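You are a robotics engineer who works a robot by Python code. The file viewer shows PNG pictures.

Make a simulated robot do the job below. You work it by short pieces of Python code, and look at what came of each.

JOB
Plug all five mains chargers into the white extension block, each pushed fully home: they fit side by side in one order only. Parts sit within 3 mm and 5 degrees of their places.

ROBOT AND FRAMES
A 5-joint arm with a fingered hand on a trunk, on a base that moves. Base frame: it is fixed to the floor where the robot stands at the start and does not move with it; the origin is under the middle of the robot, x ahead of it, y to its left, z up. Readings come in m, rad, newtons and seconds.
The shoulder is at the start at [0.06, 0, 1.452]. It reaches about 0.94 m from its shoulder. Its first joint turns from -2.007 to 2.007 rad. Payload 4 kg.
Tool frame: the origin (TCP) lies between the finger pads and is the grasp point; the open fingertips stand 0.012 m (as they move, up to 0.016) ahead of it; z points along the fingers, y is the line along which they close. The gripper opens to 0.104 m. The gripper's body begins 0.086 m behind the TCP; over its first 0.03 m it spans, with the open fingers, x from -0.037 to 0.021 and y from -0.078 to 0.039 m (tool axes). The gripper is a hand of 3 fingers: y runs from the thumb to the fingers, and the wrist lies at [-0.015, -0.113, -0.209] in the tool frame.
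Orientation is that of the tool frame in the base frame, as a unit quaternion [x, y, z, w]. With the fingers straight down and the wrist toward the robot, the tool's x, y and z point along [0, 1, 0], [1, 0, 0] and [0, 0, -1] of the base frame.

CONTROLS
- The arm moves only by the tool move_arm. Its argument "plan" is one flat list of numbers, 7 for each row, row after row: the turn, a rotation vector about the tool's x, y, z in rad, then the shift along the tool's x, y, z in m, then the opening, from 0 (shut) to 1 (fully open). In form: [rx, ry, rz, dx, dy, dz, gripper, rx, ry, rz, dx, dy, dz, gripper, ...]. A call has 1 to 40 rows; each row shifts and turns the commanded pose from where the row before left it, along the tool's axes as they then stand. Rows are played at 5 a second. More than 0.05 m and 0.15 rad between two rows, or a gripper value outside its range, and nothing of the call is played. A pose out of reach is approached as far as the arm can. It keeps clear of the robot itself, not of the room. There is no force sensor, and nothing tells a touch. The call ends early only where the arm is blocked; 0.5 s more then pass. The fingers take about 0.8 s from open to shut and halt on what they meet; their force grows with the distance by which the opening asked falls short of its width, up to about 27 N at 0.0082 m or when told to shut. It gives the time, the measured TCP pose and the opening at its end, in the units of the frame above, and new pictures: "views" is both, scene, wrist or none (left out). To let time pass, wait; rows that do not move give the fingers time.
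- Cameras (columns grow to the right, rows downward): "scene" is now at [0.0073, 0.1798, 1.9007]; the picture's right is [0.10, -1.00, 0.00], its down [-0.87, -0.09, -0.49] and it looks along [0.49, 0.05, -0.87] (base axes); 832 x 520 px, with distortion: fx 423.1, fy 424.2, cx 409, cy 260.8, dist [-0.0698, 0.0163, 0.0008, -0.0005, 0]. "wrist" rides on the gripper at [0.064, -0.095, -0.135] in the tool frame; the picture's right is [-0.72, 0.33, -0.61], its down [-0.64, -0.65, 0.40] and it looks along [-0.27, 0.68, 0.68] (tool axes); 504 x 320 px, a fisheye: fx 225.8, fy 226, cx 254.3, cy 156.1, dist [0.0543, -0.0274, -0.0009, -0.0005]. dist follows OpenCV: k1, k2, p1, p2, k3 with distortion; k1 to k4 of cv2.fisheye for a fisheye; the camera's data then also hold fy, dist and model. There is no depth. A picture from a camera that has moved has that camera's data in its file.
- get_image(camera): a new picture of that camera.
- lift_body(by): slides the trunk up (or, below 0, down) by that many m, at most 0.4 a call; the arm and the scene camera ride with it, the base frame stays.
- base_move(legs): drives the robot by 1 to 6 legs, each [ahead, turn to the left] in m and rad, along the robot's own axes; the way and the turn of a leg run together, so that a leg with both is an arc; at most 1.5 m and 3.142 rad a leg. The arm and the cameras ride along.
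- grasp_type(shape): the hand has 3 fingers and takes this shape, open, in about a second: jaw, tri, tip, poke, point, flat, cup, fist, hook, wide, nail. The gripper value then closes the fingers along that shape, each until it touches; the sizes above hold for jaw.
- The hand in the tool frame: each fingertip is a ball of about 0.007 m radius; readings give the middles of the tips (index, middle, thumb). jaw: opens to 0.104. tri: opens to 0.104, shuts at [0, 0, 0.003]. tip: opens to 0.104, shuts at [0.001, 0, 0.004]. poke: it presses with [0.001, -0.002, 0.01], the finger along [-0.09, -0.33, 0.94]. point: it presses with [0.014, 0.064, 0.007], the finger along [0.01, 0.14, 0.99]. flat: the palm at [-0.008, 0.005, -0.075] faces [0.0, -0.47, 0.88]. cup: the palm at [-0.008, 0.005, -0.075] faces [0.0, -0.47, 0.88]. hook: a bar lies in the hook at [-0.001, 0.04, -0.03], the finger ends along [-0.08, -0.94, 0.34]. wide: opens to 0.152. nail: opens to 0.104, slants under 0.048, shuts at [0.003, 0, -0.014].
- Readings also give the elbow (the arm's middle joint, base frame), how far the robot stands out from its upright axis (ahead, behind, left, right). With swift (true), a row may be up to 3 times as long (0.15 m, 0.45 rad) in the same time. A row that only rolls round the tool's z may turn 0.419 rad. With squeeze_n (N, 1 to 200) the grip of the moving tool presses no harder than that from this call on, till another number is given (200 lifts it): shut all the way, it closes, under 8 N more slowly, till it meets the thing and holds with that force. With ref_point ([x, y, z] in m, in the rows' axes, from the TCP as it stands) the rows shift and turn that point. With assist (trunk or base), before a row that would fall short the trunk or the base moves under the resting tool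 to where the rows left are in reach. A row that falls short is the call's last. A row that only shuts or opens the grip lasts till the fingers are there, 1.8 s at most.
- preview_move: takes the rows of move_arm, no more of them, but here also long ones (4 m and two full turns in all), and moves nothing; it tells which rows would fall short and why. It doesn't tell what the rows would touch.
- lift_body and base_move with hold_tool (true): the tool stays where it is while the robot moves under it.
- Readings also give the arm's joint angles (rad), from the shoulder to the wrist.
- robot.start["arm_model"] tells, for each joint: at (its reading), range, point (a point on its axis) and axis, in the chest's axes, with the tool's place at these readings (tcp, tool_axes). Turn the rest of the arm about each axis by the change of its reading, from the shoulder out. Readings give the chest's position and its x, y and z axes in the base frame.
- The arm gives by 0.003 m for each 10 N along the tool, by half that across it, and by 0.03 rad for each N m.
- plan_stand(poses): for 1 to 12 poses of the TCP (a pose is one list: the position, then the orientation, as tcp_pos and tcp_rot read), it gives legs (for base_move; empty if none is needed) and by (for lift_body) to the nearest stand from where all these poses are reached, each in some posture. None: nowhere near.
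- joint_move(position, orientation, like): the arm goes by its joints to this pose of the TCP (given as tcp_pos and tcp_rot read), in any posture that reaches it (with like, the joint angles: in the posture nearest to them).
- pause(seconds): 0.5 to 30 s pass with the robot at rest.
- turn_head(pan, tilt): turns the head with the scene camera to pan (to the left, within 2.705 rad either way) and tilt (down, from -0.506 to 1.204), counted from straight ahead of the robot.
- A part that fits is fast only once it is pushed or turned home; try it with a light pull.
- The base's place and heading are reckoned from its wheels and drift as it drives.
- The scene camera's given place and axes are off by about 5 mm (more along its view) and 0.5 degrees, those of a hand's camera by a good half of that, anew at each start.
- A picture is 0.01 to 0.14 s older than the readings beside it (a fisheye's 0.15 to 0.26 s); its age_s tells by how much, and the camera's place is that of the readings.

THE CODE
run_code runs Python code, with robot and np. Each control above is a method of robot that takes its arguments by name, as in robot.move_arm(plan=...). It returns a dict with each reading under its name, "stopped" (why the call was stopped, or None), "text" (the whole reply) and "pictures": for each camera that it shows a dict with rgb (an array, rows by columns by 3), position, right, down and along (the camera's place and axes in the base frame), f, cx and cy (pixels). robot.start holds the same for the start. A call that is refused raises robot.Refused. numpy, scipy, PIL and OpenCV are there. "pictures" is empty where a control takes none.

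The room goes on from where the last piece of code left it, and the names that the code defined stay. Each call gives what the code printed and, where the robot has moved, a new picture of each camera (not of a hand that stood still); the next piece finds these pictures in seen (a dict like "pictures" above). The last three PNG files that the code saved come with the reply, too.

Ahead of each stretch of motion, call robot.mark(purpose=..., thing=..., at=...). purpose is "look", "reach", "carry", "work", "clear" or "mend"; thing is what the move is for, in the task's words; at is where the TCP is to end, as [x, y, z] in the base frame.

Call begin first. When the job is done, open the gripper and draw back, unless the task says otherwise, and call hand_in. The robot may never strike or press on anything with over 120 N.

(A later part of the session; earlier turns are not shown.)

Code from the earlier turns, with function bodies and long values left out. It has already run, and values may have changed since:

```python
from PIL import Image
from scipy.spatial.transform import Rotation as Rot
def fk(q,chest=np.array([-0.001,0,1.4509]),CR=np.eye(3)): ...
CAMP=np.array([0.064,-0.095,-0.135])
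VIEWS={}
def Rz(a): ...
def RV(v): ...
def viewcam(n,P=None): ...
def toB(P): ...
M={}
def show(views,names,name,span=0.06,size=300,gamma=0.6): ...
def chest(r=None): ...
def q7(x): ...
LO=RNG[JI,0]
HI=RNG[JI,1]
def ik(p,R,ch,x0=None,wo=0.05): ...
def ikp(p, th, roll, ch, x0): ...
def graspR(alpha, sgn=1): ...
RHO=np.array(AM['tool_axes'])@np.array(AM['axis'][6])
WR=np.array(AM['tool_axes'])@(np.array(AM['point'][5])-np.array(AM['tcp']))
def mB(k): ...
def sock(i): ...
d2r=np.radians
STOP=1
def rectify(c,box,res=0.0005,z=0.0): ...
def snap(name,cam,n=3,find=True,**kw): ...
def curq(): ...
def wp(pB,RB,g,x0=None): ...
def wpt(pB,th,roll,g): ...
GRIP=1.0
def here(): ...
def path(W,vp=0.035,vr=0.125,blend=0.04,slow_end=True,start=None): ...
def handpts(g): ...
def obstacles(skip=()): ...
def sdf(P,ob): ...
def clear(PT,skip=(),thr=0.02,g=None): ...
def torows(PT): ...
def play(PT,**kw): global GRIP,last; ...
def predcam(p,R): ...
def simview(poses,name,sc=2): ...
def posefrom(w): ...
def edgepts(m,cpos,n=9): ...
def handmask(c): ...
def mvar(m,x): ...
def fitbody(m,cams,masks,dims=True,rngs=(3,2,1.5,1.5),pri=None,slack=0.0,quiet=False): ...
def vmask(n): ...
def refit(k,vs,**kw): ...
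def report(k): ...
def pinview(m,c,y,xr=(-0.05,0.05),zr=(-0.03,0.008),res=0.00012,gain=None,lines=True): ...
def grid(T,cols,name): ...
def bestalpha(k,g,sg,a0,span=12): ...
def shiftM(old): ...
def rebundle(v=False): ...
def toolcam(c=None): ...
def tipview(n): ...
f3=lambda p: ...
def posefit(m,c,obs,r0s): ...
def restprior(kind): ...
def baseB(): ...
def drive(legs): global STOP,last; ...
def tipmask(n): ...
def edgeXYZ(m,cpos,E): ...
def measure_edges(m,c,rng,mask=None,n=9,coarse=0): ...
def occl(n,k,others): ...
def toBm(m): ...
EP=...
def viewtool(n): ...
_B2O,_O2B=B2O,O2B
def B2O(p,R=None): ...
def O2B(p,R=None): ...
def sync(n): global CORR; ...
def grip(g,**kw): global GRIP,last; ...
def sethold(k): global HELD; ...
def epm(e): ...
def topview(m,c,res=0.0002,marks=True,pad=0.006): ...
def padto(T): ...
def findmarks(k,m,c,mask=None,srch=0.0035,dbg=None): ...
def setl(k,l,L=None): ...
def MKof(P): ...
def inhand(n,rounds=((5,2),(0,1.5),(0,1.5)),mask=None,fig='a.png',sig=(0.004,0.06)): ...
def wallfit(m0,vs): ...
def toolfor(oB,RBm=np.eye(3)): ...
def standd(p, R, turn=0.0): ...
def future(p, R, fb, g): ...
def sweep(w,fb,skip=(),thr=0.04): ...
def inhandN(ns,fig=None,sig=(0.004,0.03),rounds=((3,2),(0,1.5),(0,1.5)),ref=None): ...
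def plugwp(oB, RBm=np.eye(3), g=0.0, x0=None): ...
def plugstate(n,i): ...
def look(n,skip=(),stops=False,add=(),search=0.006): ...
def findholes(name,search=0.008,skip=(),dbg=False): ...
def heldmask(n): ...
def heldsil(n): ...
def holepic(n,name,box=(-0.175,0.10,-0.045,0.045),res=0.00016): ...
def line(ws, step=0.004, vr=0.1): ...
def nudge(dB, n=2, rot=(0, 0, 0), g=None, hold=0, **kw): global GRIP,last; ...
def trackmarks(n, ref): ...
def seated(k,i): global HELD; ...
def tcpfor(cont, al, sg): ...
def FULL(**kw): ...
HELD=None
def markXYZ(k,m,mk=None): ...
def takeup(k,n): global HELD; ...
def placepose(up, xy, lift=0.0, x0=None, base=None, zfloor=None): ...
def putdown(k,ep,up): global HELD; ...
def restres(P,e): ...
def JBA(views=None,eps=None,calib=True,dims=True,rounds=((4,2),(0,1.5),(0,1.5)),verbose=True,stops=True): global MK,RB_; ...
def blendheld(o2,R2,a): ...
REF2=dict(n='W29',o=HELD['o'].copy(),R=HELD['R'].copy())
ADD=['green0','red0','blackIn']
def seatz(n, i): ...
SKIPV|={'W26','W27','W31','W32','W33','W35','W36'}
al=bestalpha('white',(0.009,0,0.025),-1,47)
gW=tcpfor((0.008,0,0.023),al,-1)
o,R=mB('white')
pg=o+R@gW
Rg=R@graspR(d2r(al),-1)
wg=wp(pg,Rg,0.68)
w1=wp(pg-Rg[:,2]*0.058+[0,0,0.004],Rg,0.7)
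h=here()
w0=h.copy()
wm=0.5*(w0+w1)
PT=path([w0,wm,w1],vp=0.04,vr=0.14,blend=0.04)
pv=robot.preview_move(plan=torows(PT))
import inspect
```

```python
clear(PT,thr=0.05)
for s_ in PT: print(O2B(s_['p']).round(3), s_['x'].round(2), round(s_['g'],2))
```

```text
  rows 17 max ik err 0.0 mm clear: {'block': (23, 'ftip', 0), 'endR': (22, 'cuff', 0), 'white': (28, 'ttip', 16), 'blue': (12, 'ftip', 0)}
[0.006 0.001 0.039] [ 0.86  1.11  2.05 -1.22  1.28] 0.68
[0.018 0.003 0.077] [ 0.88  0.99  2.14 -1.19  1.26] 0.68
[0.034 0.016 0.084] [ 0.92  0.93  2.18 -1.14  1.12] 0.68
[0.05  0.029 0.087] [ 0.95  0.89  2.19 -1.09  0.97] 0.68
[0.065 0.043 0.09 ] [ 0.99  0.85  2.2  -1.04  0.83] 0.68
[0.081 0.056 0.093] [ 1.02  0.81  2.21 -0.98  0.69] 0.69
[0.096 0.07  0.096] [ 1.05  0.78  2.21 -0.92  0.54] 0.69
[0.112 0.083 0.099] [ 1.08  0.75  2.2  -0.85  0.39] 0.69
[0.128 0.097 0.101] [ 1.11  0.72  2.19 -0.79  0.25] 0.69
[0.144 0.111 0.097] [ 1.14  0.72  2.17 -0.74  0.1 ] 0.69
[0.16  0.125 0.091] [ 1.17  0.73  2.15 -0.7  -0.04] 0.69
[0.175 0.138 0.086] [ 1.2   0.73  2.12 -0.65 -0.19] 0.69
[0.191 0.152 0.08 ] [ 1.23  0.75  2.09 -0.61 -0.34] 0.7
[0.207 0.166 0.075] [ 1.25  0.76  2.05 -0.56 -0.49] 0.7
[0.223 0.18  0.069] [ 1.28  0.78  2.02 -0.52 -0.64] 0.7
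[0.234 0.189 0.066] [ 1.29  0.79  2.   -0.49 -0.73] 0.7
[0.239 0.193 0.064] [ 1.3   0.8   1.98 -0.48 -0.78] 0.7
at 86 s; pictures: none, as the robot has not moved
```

```python
robot.mark(purpose="reach",thing="white charger",at=[float(x) for x in B2O(pg)])
play(PT)
look('W37',add=['white0'])
report('white')
show(['W37'],['white','red'],'a.png',span=0.05,size=400)
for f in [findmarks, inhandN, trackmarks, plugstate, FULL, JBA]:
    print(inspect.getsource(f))
```

```text
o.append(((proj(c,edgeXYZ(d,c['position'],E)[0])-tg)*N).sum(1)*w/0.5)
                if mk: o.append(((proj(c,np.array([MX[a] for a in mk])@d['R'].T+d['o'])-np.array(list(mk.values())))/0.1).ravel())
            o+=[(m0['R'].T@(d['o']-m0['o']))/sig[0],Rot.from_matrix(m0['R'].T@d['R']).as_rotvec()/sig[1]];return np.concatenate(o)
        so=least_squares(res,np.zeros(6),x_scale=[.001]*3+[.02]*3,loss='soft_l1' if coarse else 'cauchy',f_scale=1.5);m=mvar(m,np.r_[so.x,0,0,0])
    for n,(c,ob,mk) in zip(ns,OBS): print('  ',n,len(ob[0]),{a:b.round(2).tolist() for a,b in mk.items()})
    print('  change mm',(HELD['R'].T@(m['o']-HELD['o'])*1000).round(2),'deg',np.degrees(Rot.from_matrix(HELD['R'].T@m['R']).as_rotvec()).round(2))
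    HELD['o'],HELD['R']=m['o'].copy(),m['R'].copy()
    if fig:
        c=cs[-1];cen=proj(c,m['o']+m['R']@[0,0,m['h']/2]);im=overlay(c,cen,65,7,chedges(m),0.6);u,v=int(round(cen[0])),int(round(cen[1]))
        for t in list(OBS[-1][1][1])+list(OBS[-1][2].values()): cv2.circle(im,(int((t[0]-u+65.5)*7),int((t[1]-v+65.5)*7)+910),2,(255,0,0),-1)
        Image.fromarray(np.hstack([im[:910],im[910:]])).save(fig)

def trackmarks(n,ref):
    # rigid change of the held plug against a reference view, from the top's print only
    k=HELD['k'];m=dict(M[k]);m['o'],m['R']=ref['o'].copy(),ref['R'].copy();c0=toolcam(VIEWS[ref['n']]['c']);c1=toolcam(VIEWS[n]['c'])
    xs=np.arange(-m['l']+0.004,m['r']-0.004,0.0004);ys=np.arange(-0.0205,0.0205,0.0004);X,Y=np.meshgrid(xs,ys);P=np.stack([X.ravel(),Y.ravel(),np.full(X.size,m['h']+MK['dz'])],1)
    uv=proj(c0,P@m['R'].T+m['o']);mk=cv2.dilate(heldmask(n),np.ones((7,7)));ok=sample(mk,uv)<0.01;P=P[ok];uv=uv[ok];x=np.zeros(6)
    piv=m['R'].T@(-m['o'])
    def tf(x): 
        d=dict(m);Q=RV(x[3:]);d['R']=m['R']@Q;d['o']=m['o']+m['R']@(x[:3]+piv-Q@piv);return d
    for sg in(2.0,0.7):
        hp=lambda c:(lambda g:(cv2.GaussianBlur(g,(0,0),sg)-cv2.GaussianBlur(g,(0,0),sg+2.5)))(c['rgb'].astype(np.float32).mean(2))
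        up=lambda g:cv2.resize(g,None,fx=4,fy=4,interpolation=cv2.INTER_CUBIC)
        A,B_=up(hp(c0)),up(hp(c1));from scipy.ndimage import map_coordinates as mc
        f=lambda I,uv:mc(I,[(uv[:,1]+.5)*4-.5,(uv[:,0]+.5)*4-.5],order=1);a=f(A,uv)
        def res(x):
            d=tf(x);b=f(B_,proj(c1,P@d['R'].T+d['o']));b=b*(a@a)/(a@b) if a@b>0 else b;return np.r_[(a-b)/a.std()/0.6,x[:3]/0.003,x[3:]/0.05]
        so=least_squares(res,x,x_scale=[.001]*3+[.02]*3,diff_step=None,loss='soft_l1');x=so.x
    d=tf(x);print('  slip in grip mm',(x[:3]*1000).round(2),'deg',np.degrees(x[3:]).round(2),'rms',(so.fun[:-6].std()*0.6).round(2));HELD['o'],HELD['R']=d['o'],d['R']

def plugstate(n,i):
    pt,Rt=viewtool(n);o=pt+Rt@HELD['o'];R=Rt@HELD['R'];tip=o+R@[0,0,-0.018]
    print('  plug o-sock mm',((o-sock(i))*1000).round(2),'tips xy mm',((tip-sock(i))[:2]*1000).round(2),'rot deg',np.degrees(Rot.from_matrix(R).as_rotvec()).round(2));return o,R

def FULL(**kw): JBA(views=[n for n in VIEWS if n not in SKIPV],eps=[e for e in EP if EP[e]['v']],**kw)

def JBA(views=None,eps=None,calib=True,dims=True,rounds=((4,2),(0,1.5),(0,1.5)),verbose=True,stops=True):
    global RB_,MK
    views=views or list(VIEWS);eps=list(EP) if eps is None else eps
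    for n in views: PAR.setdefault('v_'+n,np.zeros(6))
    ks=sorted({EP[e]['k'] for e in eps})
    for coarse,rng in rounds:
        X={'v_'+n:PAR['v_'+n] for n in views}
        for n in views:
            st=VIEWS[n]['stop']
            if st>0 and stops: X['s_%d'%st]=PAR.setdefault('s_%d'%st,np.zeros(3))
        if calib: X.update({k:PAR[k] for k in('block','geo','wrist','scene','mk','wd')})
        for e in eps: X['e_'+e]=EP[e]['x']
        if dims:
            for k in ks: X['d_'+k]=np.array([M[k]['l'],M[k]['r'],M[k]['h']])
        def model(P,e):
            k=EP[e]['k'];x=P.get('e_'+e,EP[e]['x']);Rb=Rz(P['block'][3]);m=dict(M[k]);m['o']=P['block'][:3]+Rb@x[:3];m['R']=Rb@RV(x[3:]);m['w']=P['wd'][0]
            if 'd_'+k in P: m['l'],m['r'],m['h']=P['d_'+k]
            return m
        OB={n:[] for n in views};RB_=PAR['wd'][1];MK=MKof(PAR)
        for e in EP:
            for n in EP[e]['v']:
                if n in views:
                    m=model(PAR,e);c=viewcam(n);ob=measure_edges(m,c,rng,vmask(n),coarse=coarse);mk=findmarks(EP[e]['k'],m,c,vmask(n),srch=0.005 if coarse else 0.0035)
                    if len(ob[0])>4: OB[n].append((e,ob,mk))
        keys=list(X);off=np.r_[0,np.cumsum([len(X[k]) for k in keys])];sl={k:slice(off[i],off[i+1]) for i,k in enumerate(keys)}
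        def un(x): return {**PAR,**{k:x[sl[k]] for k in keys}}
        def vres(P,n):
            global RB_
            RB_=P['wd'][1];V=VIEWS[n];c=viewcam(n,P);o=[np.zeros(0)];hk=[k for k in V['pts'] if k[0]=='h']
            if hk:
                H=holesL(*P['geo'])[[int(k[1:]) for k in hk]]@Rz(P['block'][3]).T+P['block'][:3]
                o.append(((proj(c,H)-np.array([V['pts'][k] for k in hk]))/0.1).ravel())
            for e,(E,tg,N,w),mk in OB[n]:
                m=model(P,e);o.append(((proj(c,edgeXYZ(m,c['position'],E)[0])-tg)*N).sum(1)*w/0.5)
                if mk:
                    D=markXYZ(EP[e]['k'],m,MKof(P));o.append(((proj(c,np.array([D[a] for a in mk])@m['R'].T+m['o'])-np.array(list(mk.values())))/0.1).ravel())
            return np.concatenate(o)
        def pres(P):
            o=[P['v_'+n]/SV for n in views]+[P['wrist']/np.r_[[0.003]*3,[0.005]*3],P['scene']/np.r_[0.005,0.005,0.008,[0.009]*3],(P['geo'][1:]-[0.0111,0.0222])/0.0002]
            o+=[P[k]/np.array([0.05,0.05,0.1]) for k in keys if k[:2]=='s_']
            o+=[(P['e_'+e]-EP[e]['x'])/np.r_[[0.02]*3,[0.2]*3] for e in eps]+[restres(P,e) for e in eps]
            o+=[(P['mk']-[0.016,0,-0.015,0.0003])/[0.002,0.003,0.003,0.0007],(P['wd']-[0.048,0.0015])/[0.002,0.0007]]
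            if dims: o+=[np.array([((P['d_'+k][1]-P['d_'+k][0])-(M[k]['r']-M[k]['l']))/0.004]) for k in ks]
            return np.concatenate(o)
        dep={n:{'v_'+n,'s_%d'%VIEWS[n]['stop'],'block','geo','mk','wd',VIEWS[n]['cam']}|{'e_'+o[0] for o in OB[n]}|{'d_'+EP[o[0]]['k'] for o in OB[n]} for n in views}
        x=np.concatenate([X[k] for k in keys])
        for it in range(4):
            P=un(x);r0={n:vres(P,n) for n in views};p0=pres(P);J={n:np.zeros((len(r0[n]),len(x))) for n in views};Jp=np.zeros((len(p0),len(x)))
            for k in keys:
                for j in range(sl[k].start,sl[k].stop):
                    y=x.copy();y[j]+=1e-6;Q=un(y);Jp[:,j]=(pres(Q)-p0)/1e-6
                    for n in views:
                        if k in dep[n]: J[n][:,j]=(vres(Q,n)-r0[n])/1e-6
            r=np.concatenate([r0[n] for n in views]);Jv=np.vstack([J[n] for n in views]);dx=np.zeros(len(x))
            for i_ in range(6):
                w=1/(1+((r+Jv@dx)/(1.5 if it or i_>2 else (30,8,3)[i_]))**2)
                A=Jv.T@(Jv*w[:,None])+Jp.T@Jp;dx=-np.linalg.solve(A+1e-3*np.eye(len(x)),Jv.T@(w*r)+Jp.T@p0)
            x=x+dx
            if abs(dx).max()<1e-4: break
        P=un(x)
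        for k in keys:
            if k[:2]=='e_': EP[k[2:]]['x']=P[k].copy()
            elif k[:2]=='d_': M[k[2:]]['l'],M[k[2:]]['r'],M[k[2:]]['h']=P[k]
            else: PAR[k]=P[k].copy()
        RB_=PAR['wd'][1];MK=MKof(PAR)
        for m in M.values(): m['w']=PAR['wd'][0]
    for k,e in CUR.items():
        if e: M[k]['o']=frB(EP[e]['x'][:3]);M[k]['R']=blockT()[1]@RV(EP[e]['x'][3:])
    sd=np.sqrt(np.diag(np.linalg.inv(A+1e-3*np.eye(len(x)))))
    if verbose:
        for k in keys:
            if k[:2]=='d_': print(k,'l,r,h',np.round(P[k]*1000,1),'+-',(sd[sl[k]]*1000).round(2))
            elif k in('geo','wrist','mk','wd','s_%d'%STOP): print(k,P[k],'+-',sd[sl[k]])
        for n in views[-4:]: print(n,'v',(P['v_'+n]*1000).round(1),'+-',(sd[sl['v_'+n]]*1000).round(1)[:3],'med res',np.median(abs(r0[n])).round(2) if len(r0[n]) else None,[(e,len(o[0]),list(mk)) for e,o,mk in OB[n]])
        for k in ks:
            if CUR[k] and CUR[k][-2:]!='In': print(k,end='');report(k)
at 90 s; pictures: scene, wrist, a.png
```

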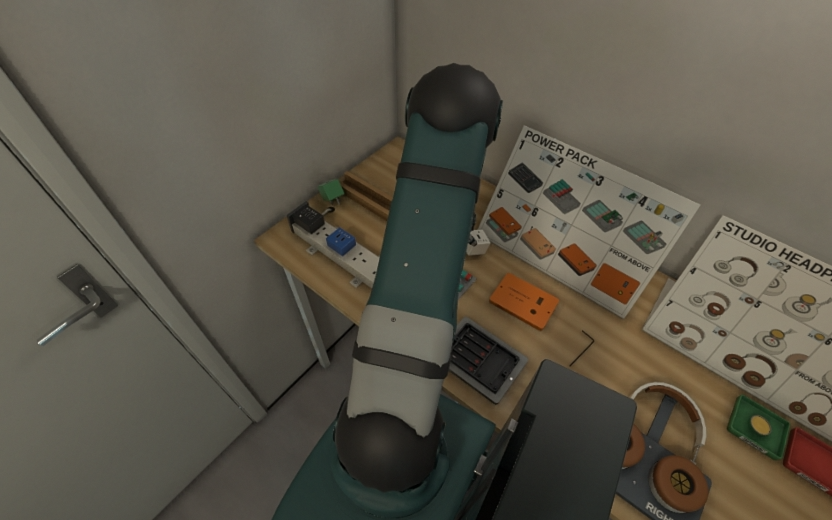

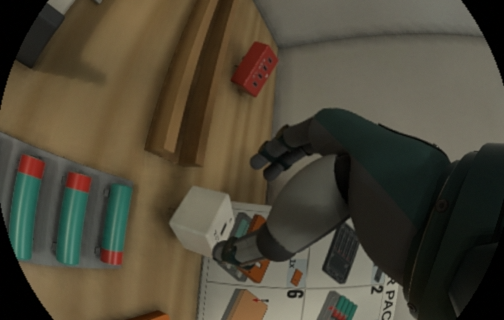

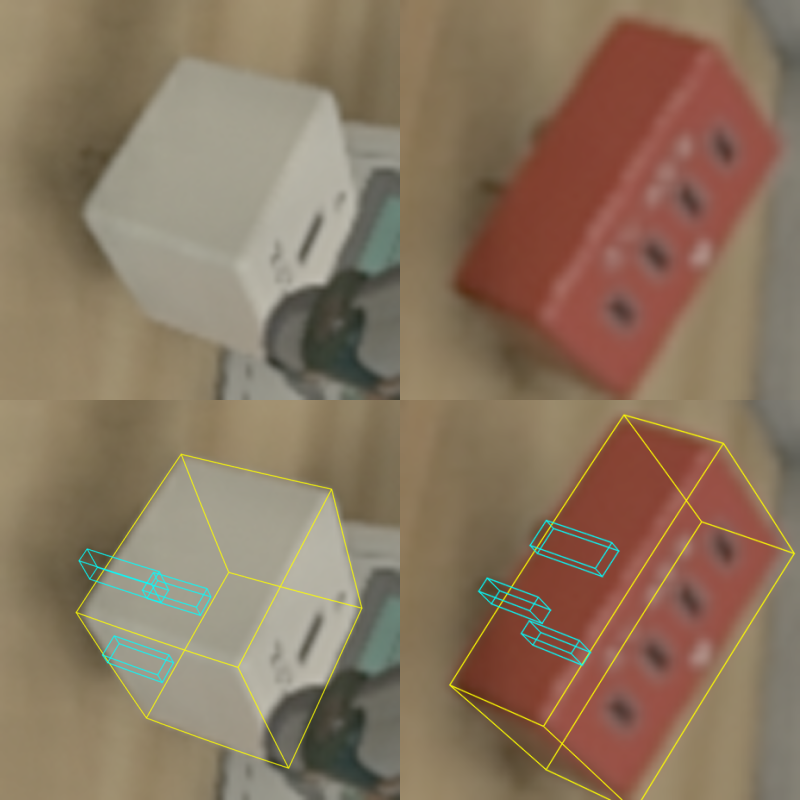

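```python
EP['red0']['v'].append('W37')
FULL();sync('W37')
print({k:(round(m['l']*1000,1),round(m['r']*1000,1),round(m['h']*1000,1)) for k,m in M.items()})
print(EP['white0']['v'])
show(['W37'],['white'],'a.png',span=0.05,size=500,gamma=0.5)
m=M['white']
Image.fromarray(np.hstack([topview(m,viewcam('W37'),res=0.00012)])).save('b.png')
show([v for v in EP['white0']['v']][-5:-1],['white'],'c.png',span=0.05,size=250)
im=np.array(Image.open('c.png'));Image.fromarray(np.hstack([im[i*500:(i+1)*500] for i in range(im.shape[0]//500)])).save('c.png')
```

```text
s_4 [0.0036 0.0042 0.0078] +- [0.0008 0.0011 0.0017]
geo [0.066  0.0111 0.0222] +- [0.0001 0.     0.    ]
wrist [-0.0009 -0.0025 -0.0009 -0.0028  0.0026 -0.    ] +- [0.0004 0.0003 0.0005 0.0008 0.0008 0.0007]
mk [ 0.0159  0.0008 -0.0151  0.001 ] +- [0.     0.0001 0.0001 0.0001]
wd [0.049  0.0015] +- [0.0002 0.0002]
d_black l,r,h [22.2 45.3 32.7] +- [0.11 0.13 0.18]
d_blue l,r,h [28.4 27.4 28.6] +- [0.16 0.16 0.19]
d_green l,r,h [35.6 21.1 45. ] +- [2.   2.   0.14]
d_red l,r,h [40.1 39.3 30.6] +- [0.13 0.11 0.2 ]
d_white l,r,h [14.5 35.2 40.8] +- [1.85 1.85 0.2 ]
W29 v [ 0.5  0.3  1.9 -0.7 -1.6  0.9] +- [0.4 0.5 0.4] med res 0.36 [('green0', 56, []), ('red0', 54, []), ('white0', 63, []), ('blackIn', 72, ['t', 'p0', 'p1', 'p2'])]
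W30 v [-0.  -0.7 -0.7 -1.7 -0.3 -0.2] +- [0.4 0.5 0.4] med res 0.36 [('green0', 60, []), ('red0', 63, []), ('white0', 54, []), ('blackIn', 76, [])]
W34 v [-0.3 -1.   0.7 -0.8  2.2 -1.2] +- [0.5 0.5 0.4] med res 0.31 [('green0', 80, []), ('red0', 63, []), ('white0', 54, []), ('blackIn', 80, [])]
W37 v [ 0.4  1.  -0.2  4.  -2.  -1.9] +- [0.5 0.7 0.5] med res 0.28 [('red0', 62, []), ('white0', 67, [])]
green  o [-0.153   0.1208 -0.0138] l,r 35.6 21.1 Y az -14.7 tilt X 38.2 Y -0.1 zmin body -35.9 pins [-35.8 -35.8 -27.3]
red  o [-0.0014  0.2984 -0.0145] l,r 40.1 39.3 Y az -171.6 tilt X 31.3 Y -0.2 zmin body -35.5 pins [-36.5 -36.4 -30.3]
white  o [ 0.2597  0.2248 -0.0152] l,r 14.5 35.2 Y az -122.3 tilt X 12.6 Y -0.3 zmin body -18.5 pins [-35.4 -35.3 -35.8]
  tool [0.2357 0.1919 0.0665] corr mm [-1.3 -1.6  0.2] deg [ 0.11  0.34 -0.18]
{'black': (np.float64(22.2), np.float64(45.3), np.float64(32.7)), 'red': (np.float64(40.1), np.float64(39.3), np.float64(30.6)), 'white': (np.float64(14.5), np.float64(35.2), np.float64(40.8)), 'green': (np.float64(35.6), np.float64(21.1), np.float64(45.0)), 'blue': (np.float64(28.4), np.float64(27.4), np.float64(28.6))}
['S1', 'S2', 'S3', 'W1', 'W3', 'W29', 'W30', 'W34', 'S6', 'W37']
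at 90 s; pictures: a.png, b.png, c.png
```

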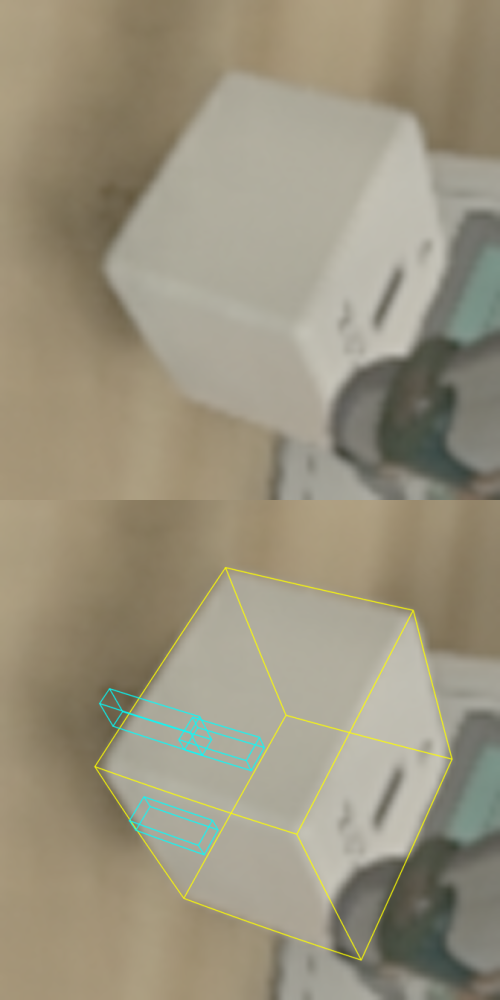

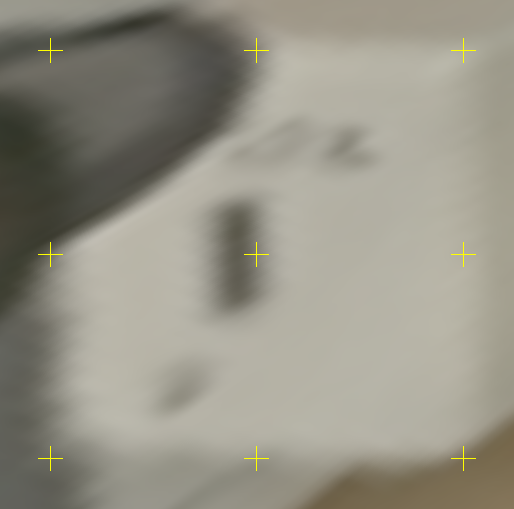

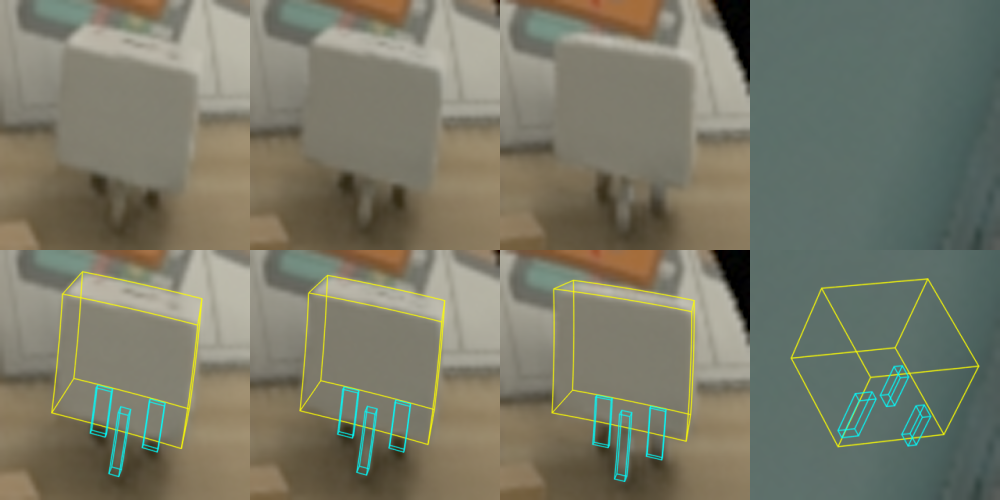

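```python
setl('white',0.0165)
JBA(views=EP['white0']['v'],eps=['white0'],calib=False,dims=False,stops=False,verbose=False);report('white');sync('W37')
cont=(0.008,0,0.023)
al=bestalpha('white',tcpfor(cont,45,-1),-1,45);gW=tcpfor(cont,al,-1);o,R=mB('white');pg=o+R@gW;Rg=R@graspR(d2r(al),-1)
wg=wp(pg,Rg,0.68)
PT=path([wg],vp=0.018);clear(PT,thr=0.04)
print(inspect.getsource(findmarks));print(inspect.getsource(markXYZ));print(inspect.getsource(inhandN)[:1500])
```

```text
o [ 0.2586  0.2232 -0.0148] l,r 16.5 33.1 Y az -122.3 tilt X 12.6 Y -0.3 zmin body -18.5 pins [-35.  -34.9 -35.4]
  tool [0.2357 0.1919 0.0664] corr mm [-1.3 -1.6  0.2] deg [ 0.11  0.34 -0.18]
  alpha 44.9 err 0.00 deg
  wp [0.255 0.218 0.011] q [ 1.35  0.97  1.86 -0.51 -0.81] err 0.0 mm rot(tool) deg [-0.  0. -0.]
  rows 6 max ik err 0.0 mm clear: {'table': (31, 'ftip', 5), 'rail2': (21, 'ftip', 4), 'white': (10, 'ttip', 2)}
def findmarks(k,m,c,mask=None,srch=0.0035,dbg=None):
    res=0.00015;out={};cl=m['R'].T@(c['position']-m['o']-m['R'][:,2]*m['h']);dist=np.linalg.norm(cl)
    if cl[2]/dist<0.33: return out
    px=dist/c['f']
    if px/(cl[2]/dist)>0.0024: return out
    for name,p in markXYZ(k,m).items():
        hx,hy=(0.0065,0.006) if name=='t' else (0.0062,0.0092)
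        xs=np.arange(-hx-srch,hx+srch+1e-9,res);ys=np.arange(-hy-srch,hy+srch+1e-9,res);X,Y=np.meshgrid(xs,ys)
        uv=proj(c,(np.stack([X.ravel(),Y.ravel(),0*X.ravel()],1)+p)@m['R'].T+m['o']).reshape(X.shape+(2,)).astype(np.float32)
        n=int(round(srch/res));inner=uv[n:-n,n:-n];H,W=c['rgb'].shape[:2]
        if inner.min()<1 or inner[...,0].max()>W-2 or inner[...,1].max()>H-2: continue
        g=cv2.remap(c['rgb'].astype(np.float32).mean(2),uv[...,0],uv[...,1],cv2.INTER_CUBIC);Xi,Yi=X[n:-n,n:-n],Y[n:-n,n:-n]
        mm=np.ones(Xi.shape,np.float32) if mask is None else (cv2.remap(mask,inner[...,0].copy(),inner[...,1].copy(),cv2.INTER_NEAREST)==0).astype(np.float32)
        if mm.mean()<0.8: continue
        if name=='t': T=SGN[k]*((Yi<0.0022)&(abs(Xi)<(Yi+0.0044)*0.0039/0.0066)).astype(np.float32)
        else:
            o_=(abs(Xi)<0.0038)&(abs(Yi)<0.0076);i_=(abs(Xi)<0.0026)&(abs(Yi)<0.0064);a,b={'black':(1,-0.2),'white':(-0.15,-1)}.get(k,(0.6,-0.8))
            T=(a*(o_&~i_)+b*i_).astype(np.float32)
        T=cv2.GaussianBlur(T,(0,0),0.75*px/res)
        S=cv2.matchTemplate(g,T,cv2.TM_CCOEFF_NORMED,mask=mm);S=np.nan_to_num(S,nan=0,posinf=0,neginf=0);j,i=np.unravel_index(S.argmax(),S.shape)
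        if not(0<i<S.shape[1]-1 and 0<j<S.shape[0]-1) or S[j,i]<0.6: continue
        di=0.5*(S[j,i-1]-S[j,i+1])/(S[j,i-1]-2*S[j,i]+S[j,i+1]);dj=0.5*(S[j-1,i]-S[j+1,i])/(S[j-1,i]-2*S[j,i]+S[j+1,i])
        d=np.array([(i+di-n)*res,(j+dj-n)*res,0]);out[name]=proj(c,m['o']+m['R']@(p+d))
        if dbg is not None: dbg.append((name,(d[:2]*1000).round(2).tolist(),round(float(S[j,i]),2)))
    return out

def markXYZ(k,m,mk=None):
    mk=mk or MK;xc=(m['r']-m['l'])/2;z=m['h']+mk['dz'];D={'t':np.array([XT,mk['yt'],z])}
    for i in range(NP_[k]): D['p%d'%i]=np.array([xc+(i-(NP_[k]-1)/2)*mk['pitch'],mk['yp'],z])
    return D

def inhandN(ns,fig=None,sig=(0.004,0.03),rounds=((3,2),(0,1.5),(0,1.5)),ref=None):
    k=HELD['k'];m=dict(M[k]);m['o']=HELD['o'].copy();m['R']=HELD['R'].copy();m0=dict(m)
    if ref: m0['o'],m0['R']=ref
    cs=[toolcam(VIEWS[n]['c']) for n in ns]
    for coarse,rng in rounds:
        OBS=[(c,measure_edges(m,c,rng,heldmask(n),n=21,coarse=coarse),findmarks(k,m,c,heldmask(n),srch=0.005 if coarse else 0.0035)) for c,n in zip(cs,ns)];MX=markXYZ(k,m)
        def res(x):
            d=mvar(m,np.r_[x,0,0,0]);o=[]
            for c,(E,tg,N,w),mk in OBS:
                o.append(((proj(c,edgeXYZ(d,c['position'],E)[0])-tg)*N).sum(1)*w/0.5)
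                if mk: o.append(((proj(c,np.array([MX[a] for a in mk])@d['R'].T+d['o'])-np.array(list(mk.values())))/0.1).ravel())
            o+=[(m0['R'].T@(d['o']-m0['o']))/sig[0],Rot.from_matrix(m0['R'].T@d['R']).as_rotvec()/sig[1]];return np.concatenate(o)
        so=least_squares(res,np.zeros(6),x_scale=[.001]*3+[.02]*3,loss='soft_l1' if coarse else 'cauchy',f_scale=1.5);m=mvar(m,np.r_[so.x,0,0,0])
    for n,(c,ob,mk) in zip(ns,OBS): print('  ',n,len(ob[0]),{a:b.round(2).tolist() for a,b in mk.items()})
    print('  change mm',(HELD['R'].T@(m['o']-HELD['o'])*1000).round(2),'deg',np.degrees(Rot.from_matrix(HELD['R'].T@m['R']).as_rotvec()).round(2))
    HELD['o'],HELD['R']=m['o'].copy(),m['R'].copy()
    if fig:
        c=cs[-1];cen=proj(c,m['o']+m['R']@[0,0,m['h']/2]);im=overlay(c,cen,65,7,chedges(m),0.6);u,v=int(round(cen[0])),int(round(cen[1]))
at 90 s; pictures: none, as the robot has not moved
```

```python
play(PT)
look('W38',add=['white0','red0'])
JBA(views=['W37','W38'],eps=['white0'],calib=False,dims=False,stops=False);sync('W38')
pt,Rt=viewtool('W38');o,R=mB('white');print('tcp in charger',R.T@(pt-o),'want',gW,'rot',np.degrees(Rot.from_matrix((R@graspR(d2r(al),-1)).T@Rt).as_rotvec()))
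show(['W38'],['white'],'a.png',span=0.05,size=500,gamma=0.6)
```

```text
t 91.6 tcpB [0.2545 0.2191 0.0118] miss mm (tcp, fk) [ 0.6 -0.2  0.4] [ 1.2 -0.3 -0.4] rot deg [-0.  -0.1 -0.1] w 0.0715 q [ 1.346  0.969  1.855 -0.513 -0.813] chest z 1.2452
W38 off [-0.006  0.006] holes []
W38 v [-0.8  0.5  1.5  2.2 -2.5  2.8] +- [0.3 0.3 0.4] med res 0.41 [('red0', 81, []), ('white0', 39, [])]
  tool [0.254  0.2197 0.0126] corr mm [-1.7 -1.5  1.8] deg [0.23 0.1  0.11]
W37 v [ 0.4  0.9  0.3  2.6 -1.5 -1.1] +- [0.5 0.5 0.5] med res 0.27 [('red0', 62, []), ('white0', 67, [])]
W38 v [-0.7  0.3  2.   0.9 -1.8  3.7] +- [0.5 0.5 0.5] med res 0.43 [('red0', 81, []), ('white0', 38, [])]
white  o [ 0.2589  0.223  -0.014 ] l,r 16.5 33.1 Y az -122.1 tilt X 12.5 Y -0.2 zmin body -17.7 pins [-34.2 -34.1 -34.7]
  tool [0.2541 0.2199 0.013 ] corr mm [-1.6 -1.4  2.3] deg [0.23 0.02 0.16]
tcp in charger [ 0.011  -0.0024  0.0253] want [ 0.0117 -0.001   0.0242] rot [-0.0725 -0.2954 -0.2214]
at 92 s; pictures: scene, wrist, a.png
```

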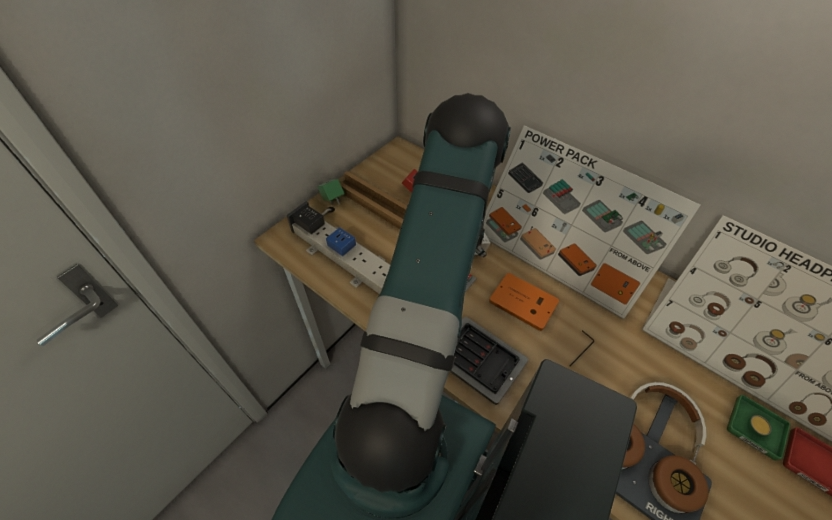

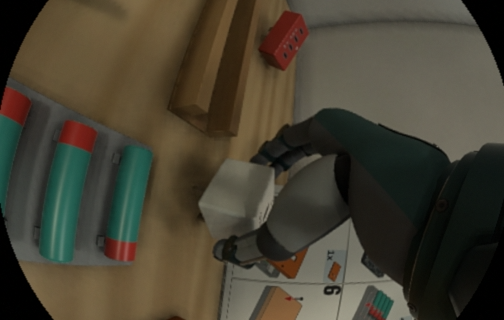

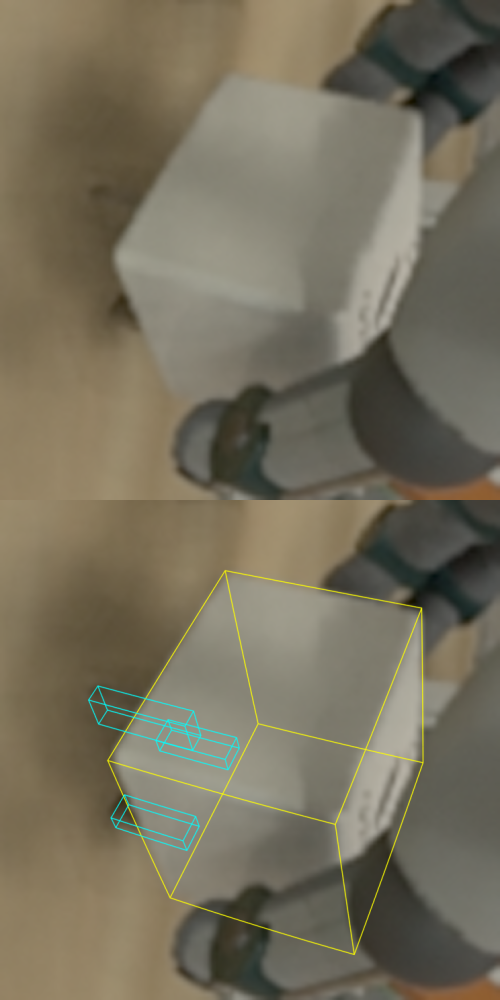

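```python
REF=takeup('white','W38')
up=np.array([np.sin(d2r(12.7)),0,np.cos(d2r(12.7))]);print(mB('white')[1].T@[0,0,1],up)
# planning only
c_,Q=chest();pb,Rb=_O2B(c_,Q);f=Rb[:,0];print(pb,f,'S',(pb+0.06*f)[:2])
def standS(S):
    c_,Q=chest();pb,Rb=_O2B(c_,Q);f=Rb[:,0];d=(S-(pb+0.06*f)[0])/f[0];return d,(pb+d*f,Rb)
for S in (0.045,0.06,0.08):
    d,fb=standS(S);print(S,round(d,3),fb[0]);placepose(up,(0.135,0.11),0.0,base=fb,x0=[1.3,0.9,1.9,-0.5,-0.8])
```

```text
grip 0.0401 [[0.0063, 0.0271, 0.004], [-0.0112, 0.0279, 0.0046], [-0.0001, -0.0306, 0.0041]] None
[ 0.2171 -0.0026  0.9761] [0.2198 0.     0.9755]
[ 0.529  -0.3267  0.3594] [-0.986  -0.1665  0.    ] S [ 0.4698 -0.3367]
0.045 0.431 [ 0.1042 -0.3985  0.3594]
  place q [ 1.88  0.9   2.1  -0.69 -0.81] err 0.0 mm tcp [0.1326 0.1114 0.0117] Y az -152.6
0.06 0.416 [ 0.1192 -0.3959  0.3594]
  place q [ 1.85  0.89  2.12 -0.7  -0.81] err 0.0 mm tcp [0.1325 0.1114 0.0117] Y az -151.1
0.08 0.395 [ 0.1392 -0.3926  0.3594]
  place q [ 1.81  0.89  2.13 -0.71 -0.81] err 0.0 mm tcp [0.1325 0.1113 0.0117] Y az -148.9
at 94 s; pictures: scene, wrist
```

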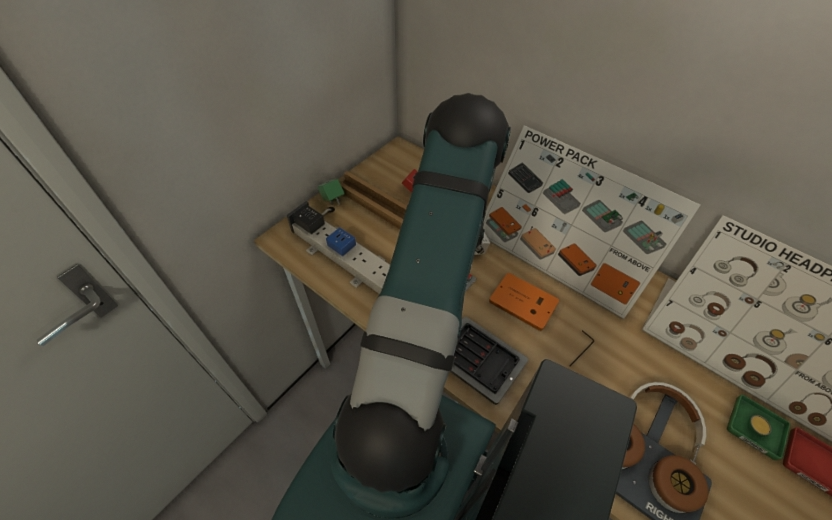

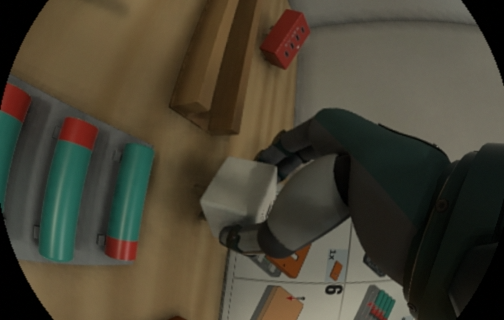

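```python
for n in VIEWS:
    r=VIEWS[n]['r']
    if n[0]=='W' and 'gripper_width' in r and r['gripper_width']<0.06: print(n,r['gripper_width'],r.get('fingertips'))
def standfor(p,R):
    # exact stand on the present line
    c_,Q=chest();pb,Rb=_O2B(c_,Q);f=Rb[:,0];rho=R@RHO;w=p+R@WR;n=np.array([-rho[1],rho[0],0])
    d=n@(w-pb-0.06*f)/(n@f);nb=pb+d*f;x,e,eo=ik(p,R,(nb,Rb));return d,(nb+0.06*f)[0],x,e,np.degrees(np.linalg.norm(eo))
def chk2(name,p,R):
    d,S,x,e,eo=standfor(p,R);print(f'{name:18s} S={S:.3f} q={x.round(2)} err {e*1000:.1f}mm {eo:.1f}deg wrist {(p+R@WR).round(3)} cam {(p+R@CAMP).round(3)}')
for az in (-152.6,-151.1,-148.9):
    Rw=Rz(d2r(az))@RV([0,-d2r(12.7),0]);cen=np.array([0.135,0.11,0.007]);ow=cen-Rw@[0.008,0,0.0204]
    for a in (20,25,30):
        g=tcpfor((0.004,0,0.028),a,1);chk2('pick az%.0f a%d'%(az,a),ow+Rw@g,Rw@graspR(d2r(a),1))
for a in (15,20,25,30):
    g=tcpfor((0.004,0,0.028),a,1);chk2('ins white a%d'%a,sock(2)+g,graspR(d2r(a),1))
o,R=mB('green')
for a in (56,60,64,68,72):
    g=tcpfor((0.0,0,0.032),a,1);chk2('pick green a%d'%a,o+R@g,R@graspR(d2r(a),1));chk2('  ins green a%d'%a,sock(4)+g,graspR(d2r(a),1))
```

```text
W9 0.0381 [[0.005, 0.0261, 0.0034], [-0.0109, 0.0274, 0.0037], [0.001, -0.0322, 0.0033]]
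W10 0.0378 [[0.005, 0.0261, 0.0034], [-0.0109, 0.0274, 0.0037], [0.001, -0.0322, 0.0033]]
W11 0.0378 [[0.005, 0.0261, 0.0034], [-0.0109, 0.0274, 0.0037], [0.001, -0.0322, 0.0033]]
W12 0.0378 [[0.005, 0.0261, 0.0034], [-0.0109, 0.0274, 0.0037], [0.001, -0.0322, 0.0033]]
W13 0.0381 [[0.0055, 0.0259, 0.0034], [-0.0123, 0.0263, 0.0038], [0.0002, -0.0327, 0.0041]]
W14 0.0382 [[0.0055, 0.0259, 0.0034], [-0.0124, 0.026, 0.002], [0.0002, -0.0327, 0.0041]]
W15 0.0388 [[0.0052, 0.026, 0.0039], [-0.0124, 0.026, 0.002], [0.0002, -0.0327, 0.0041]]
W16 0.039 [[0.0052, 0.026, 0.0039], [-0.0124, 0.026, 0.002], [0.0002, -0.0327, 0.0041]]
W17 0.0389 [[0.0052, 0.026, 0.0039], [-0.0116, 0.0267, 0.0032], [0.0002, -0.0327, 0.0041]]
W18 0.0387 [[0.0052, 0.026, 0.0039], [-0.0116, 0.0267, 0.0032], [0.0002, -0.0327, 0.0041]]
W19 0.0384 [[0.0052, 0.026, 0.0039], [-0.0116, 0.0267, 0.0032], [0.0002, -0.0327, 0.0041]]
W22 0.04 [[0.0059, 0.0274, 0.004], [-0.0107, 0.0288, 0.0036], [0.0006, -0.0293, 0.0026]]
W26 0.0447 [[0.0061, 0.027, 0.0045], [-0.0107, 0.0293, 0.0037], [-0.0001, -0.0309, 0.0031]]
W27 0.039 [[0.0054, 0.0289, 0.0047], [-0.0107, 0.0293, 0.0037], [-0.0004, -0.0295, 0.0021]]
W28 0.039 [[0.0054, 0.0289, 0.0047], [-0.0107, 0.0293, 0.0037], [-0.0004, -0.0295, 0.0021]]
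W29 0.039 [[0.0054, 0.0289, 0.0047], [-0.0107, 0.0293, 0.0037], [-0.0004, -0.0295, 0.0021]]
W30 0.039 [[0.0054, 0.0289, 0.0047], [-0.0107, 0.0293, 0.0037], [-0.0004, -0.0295, 0.0021]]
W31 0.039 [[0.0054, 0.0289, 0.0047], [-0.0105, 0.0277, 0.0043], [0.001, -0.0298, 0.0023]]
W32 0.039 [[0.0068, 0.0285, 0.0038], [-0.0105, 0.0277, 0.0043], [0.001, -0.0298, 0.0023]]
W33 0.039 [[0.0068, 0.0285, 0.0038], [-0.0105, 0.0277, 0.0043], [0.0021, -0.0297, 0.0033]]
W34 0.0394 [[0.0067, 0.0276, 0.0036], [-0.0094, 0.028, 0.0038], [0.0025, -0.0295, 0.003]]
W35 0.0394 [[0.0067, 0.0276, 0.0036], [-0.0094, 0.028, 0.0038], [0.0038, -0.0303, 0.0022]]
W36 0.0389 [[0.0055, 0.0276, 0.0044], [-0.0112, 0.0276, 0.0042], [0.0002, -0.0301, 0.0028]]
pick az-153 a20    S=0.454 q=[ 1.09  1.44  0.65  1.71 -2.93] err 0.0mm 0.0deg wrist [0.053 0.194 0.223] cam [0.139 0.218 0.159]
pick az-153 a25    S=0.519 q=[ 0.98  1.65  0.22  1.87 -2.8 ] err 1.0mm 5.0deg wrist [0.036 0.186 0.219] cam [0.128 0.212 0.163]
pick az-153 a30    S=0.588 q=[ 0.89  1.63  0.21  1.72 -2.7 ] err 3.0mm 16.4deg wrist [0.021 0.177 0.213] cam [0.116 0.206 0.165]
pick az-151 a20    S=0.470 q=[ 1.07  1.49  0.55  1.76 -2.93] err 0.0mm 0.0deg wrist [0.05  0.192 0.223] cam [0.136 0.218 0.159]
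pick az-151 a25    S=0.537 q=[ 0.96  1.64  0.21  1.83 -2.81] err 1.4mm 7.4deg wrist [0.034 0.183 0.219] cam [0.125 0.212 0.163]
pick az-151 a30    S=0.609 q=[ 0.86  1.62  0.21  1.67 -2.71] err 3.6mm 19.4deg wrist [0.019 0.174 0.213] cam [0.113 0.205 0.165]
pick az-149 a20    S=0.495 q=[ 1.03  1.66  0.21  1.92 -2.93] err 0.1mm 0.5deg wrist [0.047 0.188 0.223] cam [0.132 0.218 0.159]
pick az-149 a25    S=0.565 q=[ 0.92  1.63  0.21  1.78 -2.81] err 2.1mm 11.1deg wrist [0.032 0.179 0.219] cam [0.121 0.211 0.163]
pick az-149 a30    S=0.642 q=[ 0.82  1.62  0.21  1.59 -2.72] err 4.4mm 24.3deg wrist [0.017 0.17  0.213] cam [0.11  0.205 0.165]
ins white a15      S=0.104 q=[ 1.41  0.74  2.38 -0.67  0.42] err 0.0mm 0.0deg wrist [ 0.006 -0.112  0.23 ] cam [-0.09  -0.094  0.179]
ins white a20      S=0.150 q=[ 1.31  0.77  2.36 -0.71  0.54] err 0.0mm 0.0deg wrist [ 0.023 -0.112  0.223] cam [-0.076 -0.094  0.181]
ins white a25      S=0.192 q=[ 1.23  0.8   2.33 -0.75  0.66] err 0.0mm 0.0deg wrist [ 0.04  -0.112  0.215] cam [-0.063 -0.094  0.181]
ins white a30      S=0.231 q=[ 1.15  0.83  2.3  -0.8   0.76] err 0.0mm 0.0deg wrist [ 0.056 -0.112  0.206] cam [-0.05  -0.094  0.181]
pick green a56     S=-0.071 q=[ 1.61  0.91  1.94 -0.41  0.49] err 0.0mm 0.0deg wrist [-0.126 -0.002  0.21 ] cam [-0.216  0.04   0.163]
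  ins green a56    S=0.492 q=[ 0.9   1.05  2.16 -1.17  1.19] err 0.0mm 0.0deg wrist [ 0.25  -0.112  0.14 ] cam [ 0.144 -0.094  0.164]
pick green a60     S=-0.028 q=[ 1.54  0.92  1.95 -0.46  0.59] err 0.0mm 0.0deg wrist [-0.112 -0.006  0.204] cam [-0.205  0.038  0.164]
  ins green a60    S=0.507 q=[ 0.88  1.09  2.12 -1.23  1.24] err 0.0mm 0.0deg wrist [ 0.257 -0.112  0.127] cam [ 0.153 -0.094  0.158]
pick green a64     S=0.011 q=[ 1.47  0.93  1.96 -0.52  0.68] err 0.0mm 0.0deg wrist [-0.1   -0.009  0.197] cam [-0.195  0.035  0.165]
  ins green a64    S=0.520 q=[ 0.86  1.13  2.08 -1.28  1.29] err 0.0mm 0.0deg wrist [ 0.263 -0.112  0.113] cam [ 0.162 -0.094  0.152]
pick green a68     S=0.047 q=[ 1.41  0.95  1.95 -0.57  0.76] err 0.0mm 0.0deg wrist [-0.087 -0.012  0.189] cam [-0.185  0.032  0.164]
  ins green a68    S=0.531 q=[ 0.85  1.18  2.04 -1.34  1.33] err 0.0mm 0.0deg wrist [ 0.268 -0.112  0.099] cam [ 0.17  -0.094  0.145]
pick green a72     S=0.079 q=[ 1.36  0.98  1.94 -0.62  0.84] err 0.0mm 0.0deg wrist [-0.076 -0.016  0.181] cam [-0.174  0.029  0.163]
  ins green a72    S=0.540 q=[ 0.84  1.22  2.   -1.4   1.38] err 0.0mm 0.0deg wrist [ 0.272 -0.112  0.085] cam [ 0.177 -0.094  0.137]
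at 94 s; pictures: none, as the robot has not moved
```

```python
print(LO,HI)
import io,contextlib
def quiet(f,*a,**k):
    with contextlib.redirect_stdout(io.StringIO()): return f(*a,**k)
d,fb=standS(0.045)
def plugpose(w,base):
    x,_=ikp(w[:3],w[3],w[4],chest(),curq());p,R=fk(q7(x),*base)[:2];return p+R@HELD['o'],R@HELD['R'],x
for xy in [(0.135,0.11),(0.135,0.095),(0.16,0.10),(0.16,0.085),(0.175,0.10),(0.11,0.10)]:
    w=quiet(placepose,up,xy,0.0,base=fb,x0=[1.8,0.9,2.1,-0.7,-0.8]);ow,Rw,x=plugpose(w,fb)
    print(xy,'q',x.round(2),'az %.1f'%np.degrees(np.arctan2(-Rw[0,1],Rw[1,1])))
    for a in (20,22,24,26,28):
        g=tcpfor((0.004,0,0.028),a,1);chk2('   a%d'%a,ow+Rw@g,Rw@graspR(d2r(a),1))
```

```text
[-1.9548 -0.3142  0.0349 -2.0071 -3.002 ] [1.9548 2.7053 2.5656 2.0071 3.002 ]
(0.135, 0.11) q [ 1.88  0.9   2.1  -0.69 -0.81] az -152.6
   a20             S=0.454 q=[ 1.09  1.44  0.65  1.7  -2.93] err 0.0mm 0.0deg wrist [0.053 0.194 0.222] cam [0.139 0.218 0.159]
   a22             S=0.479 q=[ 1.05  1.57  0.4   1.84 -2.88] err 0.0mm 0.0deg wrist [0.046 0.191 0.221] cam [0.135 0.216 0.16 ]
   a24             S=0.505 q=[ 1.01  1.65  0.21  1.89 -2.83] err 0.6mm 3.0deg wrist [0.04  0.187 0.219] cam [0.13  0.213 0.162]
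   a26             S=0.532 q=[ 0.96  1.65  0.21  1.84 -2.78] err 1.3mm 7.1deg wrist [0.034 0.184 0.217] cam [0.126 0.211 0.163]
   a28             S=0.560 q=[ 0.92  1.64  0.21  1.78 -2.74] err 2.2mm 11.6deg wrist [0.027 0.181 0.214] cam [0.121 0.209 0.164]
(0.135, 0.095) q [ 1.88  0.89  2.15 -0.72 -0.81] az -152.9
   a20             S=0.441 q=[ 1.1   1.35  0.84  1.61 -2.93] err 0.0mm 0.0deg wrist [0.053 0.179 0.222] cam [0.14  0.203 0.159]
   a22             S=0.466 q=[ 1.05  1.42  0.71  1.68 -2.88] err 0.0mm 0.0deg wrist [0.047 0.176 0.221] cam [0.135 0.201 0.16 ]
   a24             S=0.491 q=[ 1.01  1.53  0.48  1.8  -2.82] err 0.0mm 0.0deg wrist [0.04  0.173 0.219] cam [0.131 0.198 0.162]
   a26             S=0.517 q=[ 0.97  1.66  0.21  1.9  -2.77] err 0.5mm 2.5deg wrist [0.034 0.17  0.217] cam [0.126 0.196 0.163]
   a28             S=0.543 q=[ 0.93  1.65  0.21  1.85 -2.73] err 1.3mm 6.8deg wrist [0.028 0.166 0.214] cam [0.121 0.194 0.164]
(0.16, 0.1) q [ 1.93  0.89  2.12 -0.7  -0.81] az -155.5
   a20             S=0.440 q=[ 1.14  1.31  0.93  1.56 -2.93] err 0.0mm 0.0deg wrist [0.082 0.188 0.222] cam [0.17  0.208 0.159]
   a22             S=0.464 q=[ 1.1   1.36  0.83  1.62 -2.88] err 0.0mm 0.0deg wrist [0.076 0.185 0.221] cam [0.165 0.206 0.16 ]
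   a24             S=0.487 q=[ 1.06  1.43  0.68  1.7  -2.82] err 0.0mm 0.0deg wrist [0.069 0.182 0.219] cam [0.16  0.203 0.162]
   a26             S=0.512 q=[ 1.01  1.55  0.44  1.83 -2.77] err 0.0mm 0.0deg wrist [0.062 0.179 0.217] cam [0.156 0.201 0.163]
   a28             S=0.537 q=[ 0.97  1.66  0.21  1.91 -2.72] err 0.5mm 2.8deg wrist [0.056 0.176 0.214] cam [0.151 0.199 0.164]
(0.16, 0.085) q [ 1.93  0.88  2.16 -0.73 -0.81] az -155.8
   a20             S=0.428 q=[ 1.15  1.25  1.06  1.49 -2.93] err 0.0mm 0.0deg wrist [0.083 0.174 0.222] cam [0.17  0.193 0.159]
   a22             S=0.450 q=[ 1.11  1.29  0.98  1.54 -2.88] err 0.0mm 0.0deg wrist [0.076 0.171 0.221] cam [0.166 0.191 0.16 ]
   a24             S=0.473 q=[ 1.06  1.34  0.87  1.6  -2.82] err 0.0mm 0.0deg wrist [0.069 0.168 0.219] cam [0.161 0.188 0.162]
   a26             S=0.497 q=[ 1.02  1.41  0.73  1.68 -2.77] err 0.0mm 0.0deg wrist [0.063 0.165 0.217] cam [0.156 0.186 0.163]
   a28             S=0.521 q=[ 0.98  1.52  0.51  1.8  -2.71] err 0.0mm 0.0deg wrist [0.056 0.162 0.214] cam [0.151 0.184 0.164]
(0.175, 0.1) q [ 1.95  0.9   2.1  -0.69 -0.81] az -157.1
   a20             S=0.438 q=[ 1.17  1.28  1.    1.53 -2.93] err 0.0mm 0.0deg wrist [0.1   0.19  0.222] cam [0.188 0.207 0.159]
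   a22             S=0.461 q=[ 1.13  1.32  0.91  1.58 -2.88] err 0.0mm 0.0deg wrist [0.093 0.187 0.221] cam [0.183 0.205 0.16 ]
   a24             S=0.484 q=[ 1.08  1.37  0.8   1.64 -2.82] err 0.0mm 0.0deg wrist [0.086 0.185 0.219] cam [0.178 0.203 0.162]
   a26             S=0.507 q=[ 1.04  1.45  0.64  1.73 -2.77] err 0.0mm 0.0deg wrist [0.08  0.182 0.217] cam [0.173 0.201 0.163]
   a28             S=0.531 q=[ 1.    1.62  0.31  1.9  -2.71] err 0.0mm 0.0deg wrist [0.073 0.179 0.214] cam [0.169 0.199 0.164]
(0.11, 0.1) q [ 1.83  0.89  2.14 -0.72 -0.81] az -150.0
   a20             S=0.453 q=[ 1.05  1.49  0.56  1.75 -2.93] err 0.0mm 0.0deg wrist [0.024 0.18  0.222] cam [0.109 0.208 0.159]
   a22             S=0.480 q=[ 1.    1.66  0.21  1.91 -2.88] err 0.2mm 1.2deg wrist [0.018 0.177 0.221] cam [0.105 0.206 0.16 ]
   a24             S=0.507 q=[ 0.96  1.65  0.21  1.86 -2.83] err 1.0mm 5.3deg wrist [0.012 0.173 0.219] cam [0.101 0.203 0.162]
   a26             S=0.535 q=[ 0.92  1.64  0.21  1.8  -2.79] err 1.8mm 9.8deg wrist [0.005 0.169 0.217] cam [0.096 0.2   0.163]
   a28             S=0.564 q=[ 0.88  1.63  0.21  1.73 -2.74] err 2.7mm 14.7deg wrist [-0.001  0.166  0.214] cam [0.091 0.198 0.164]
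at 94 s; pictures: none, as the robot has not moved
```

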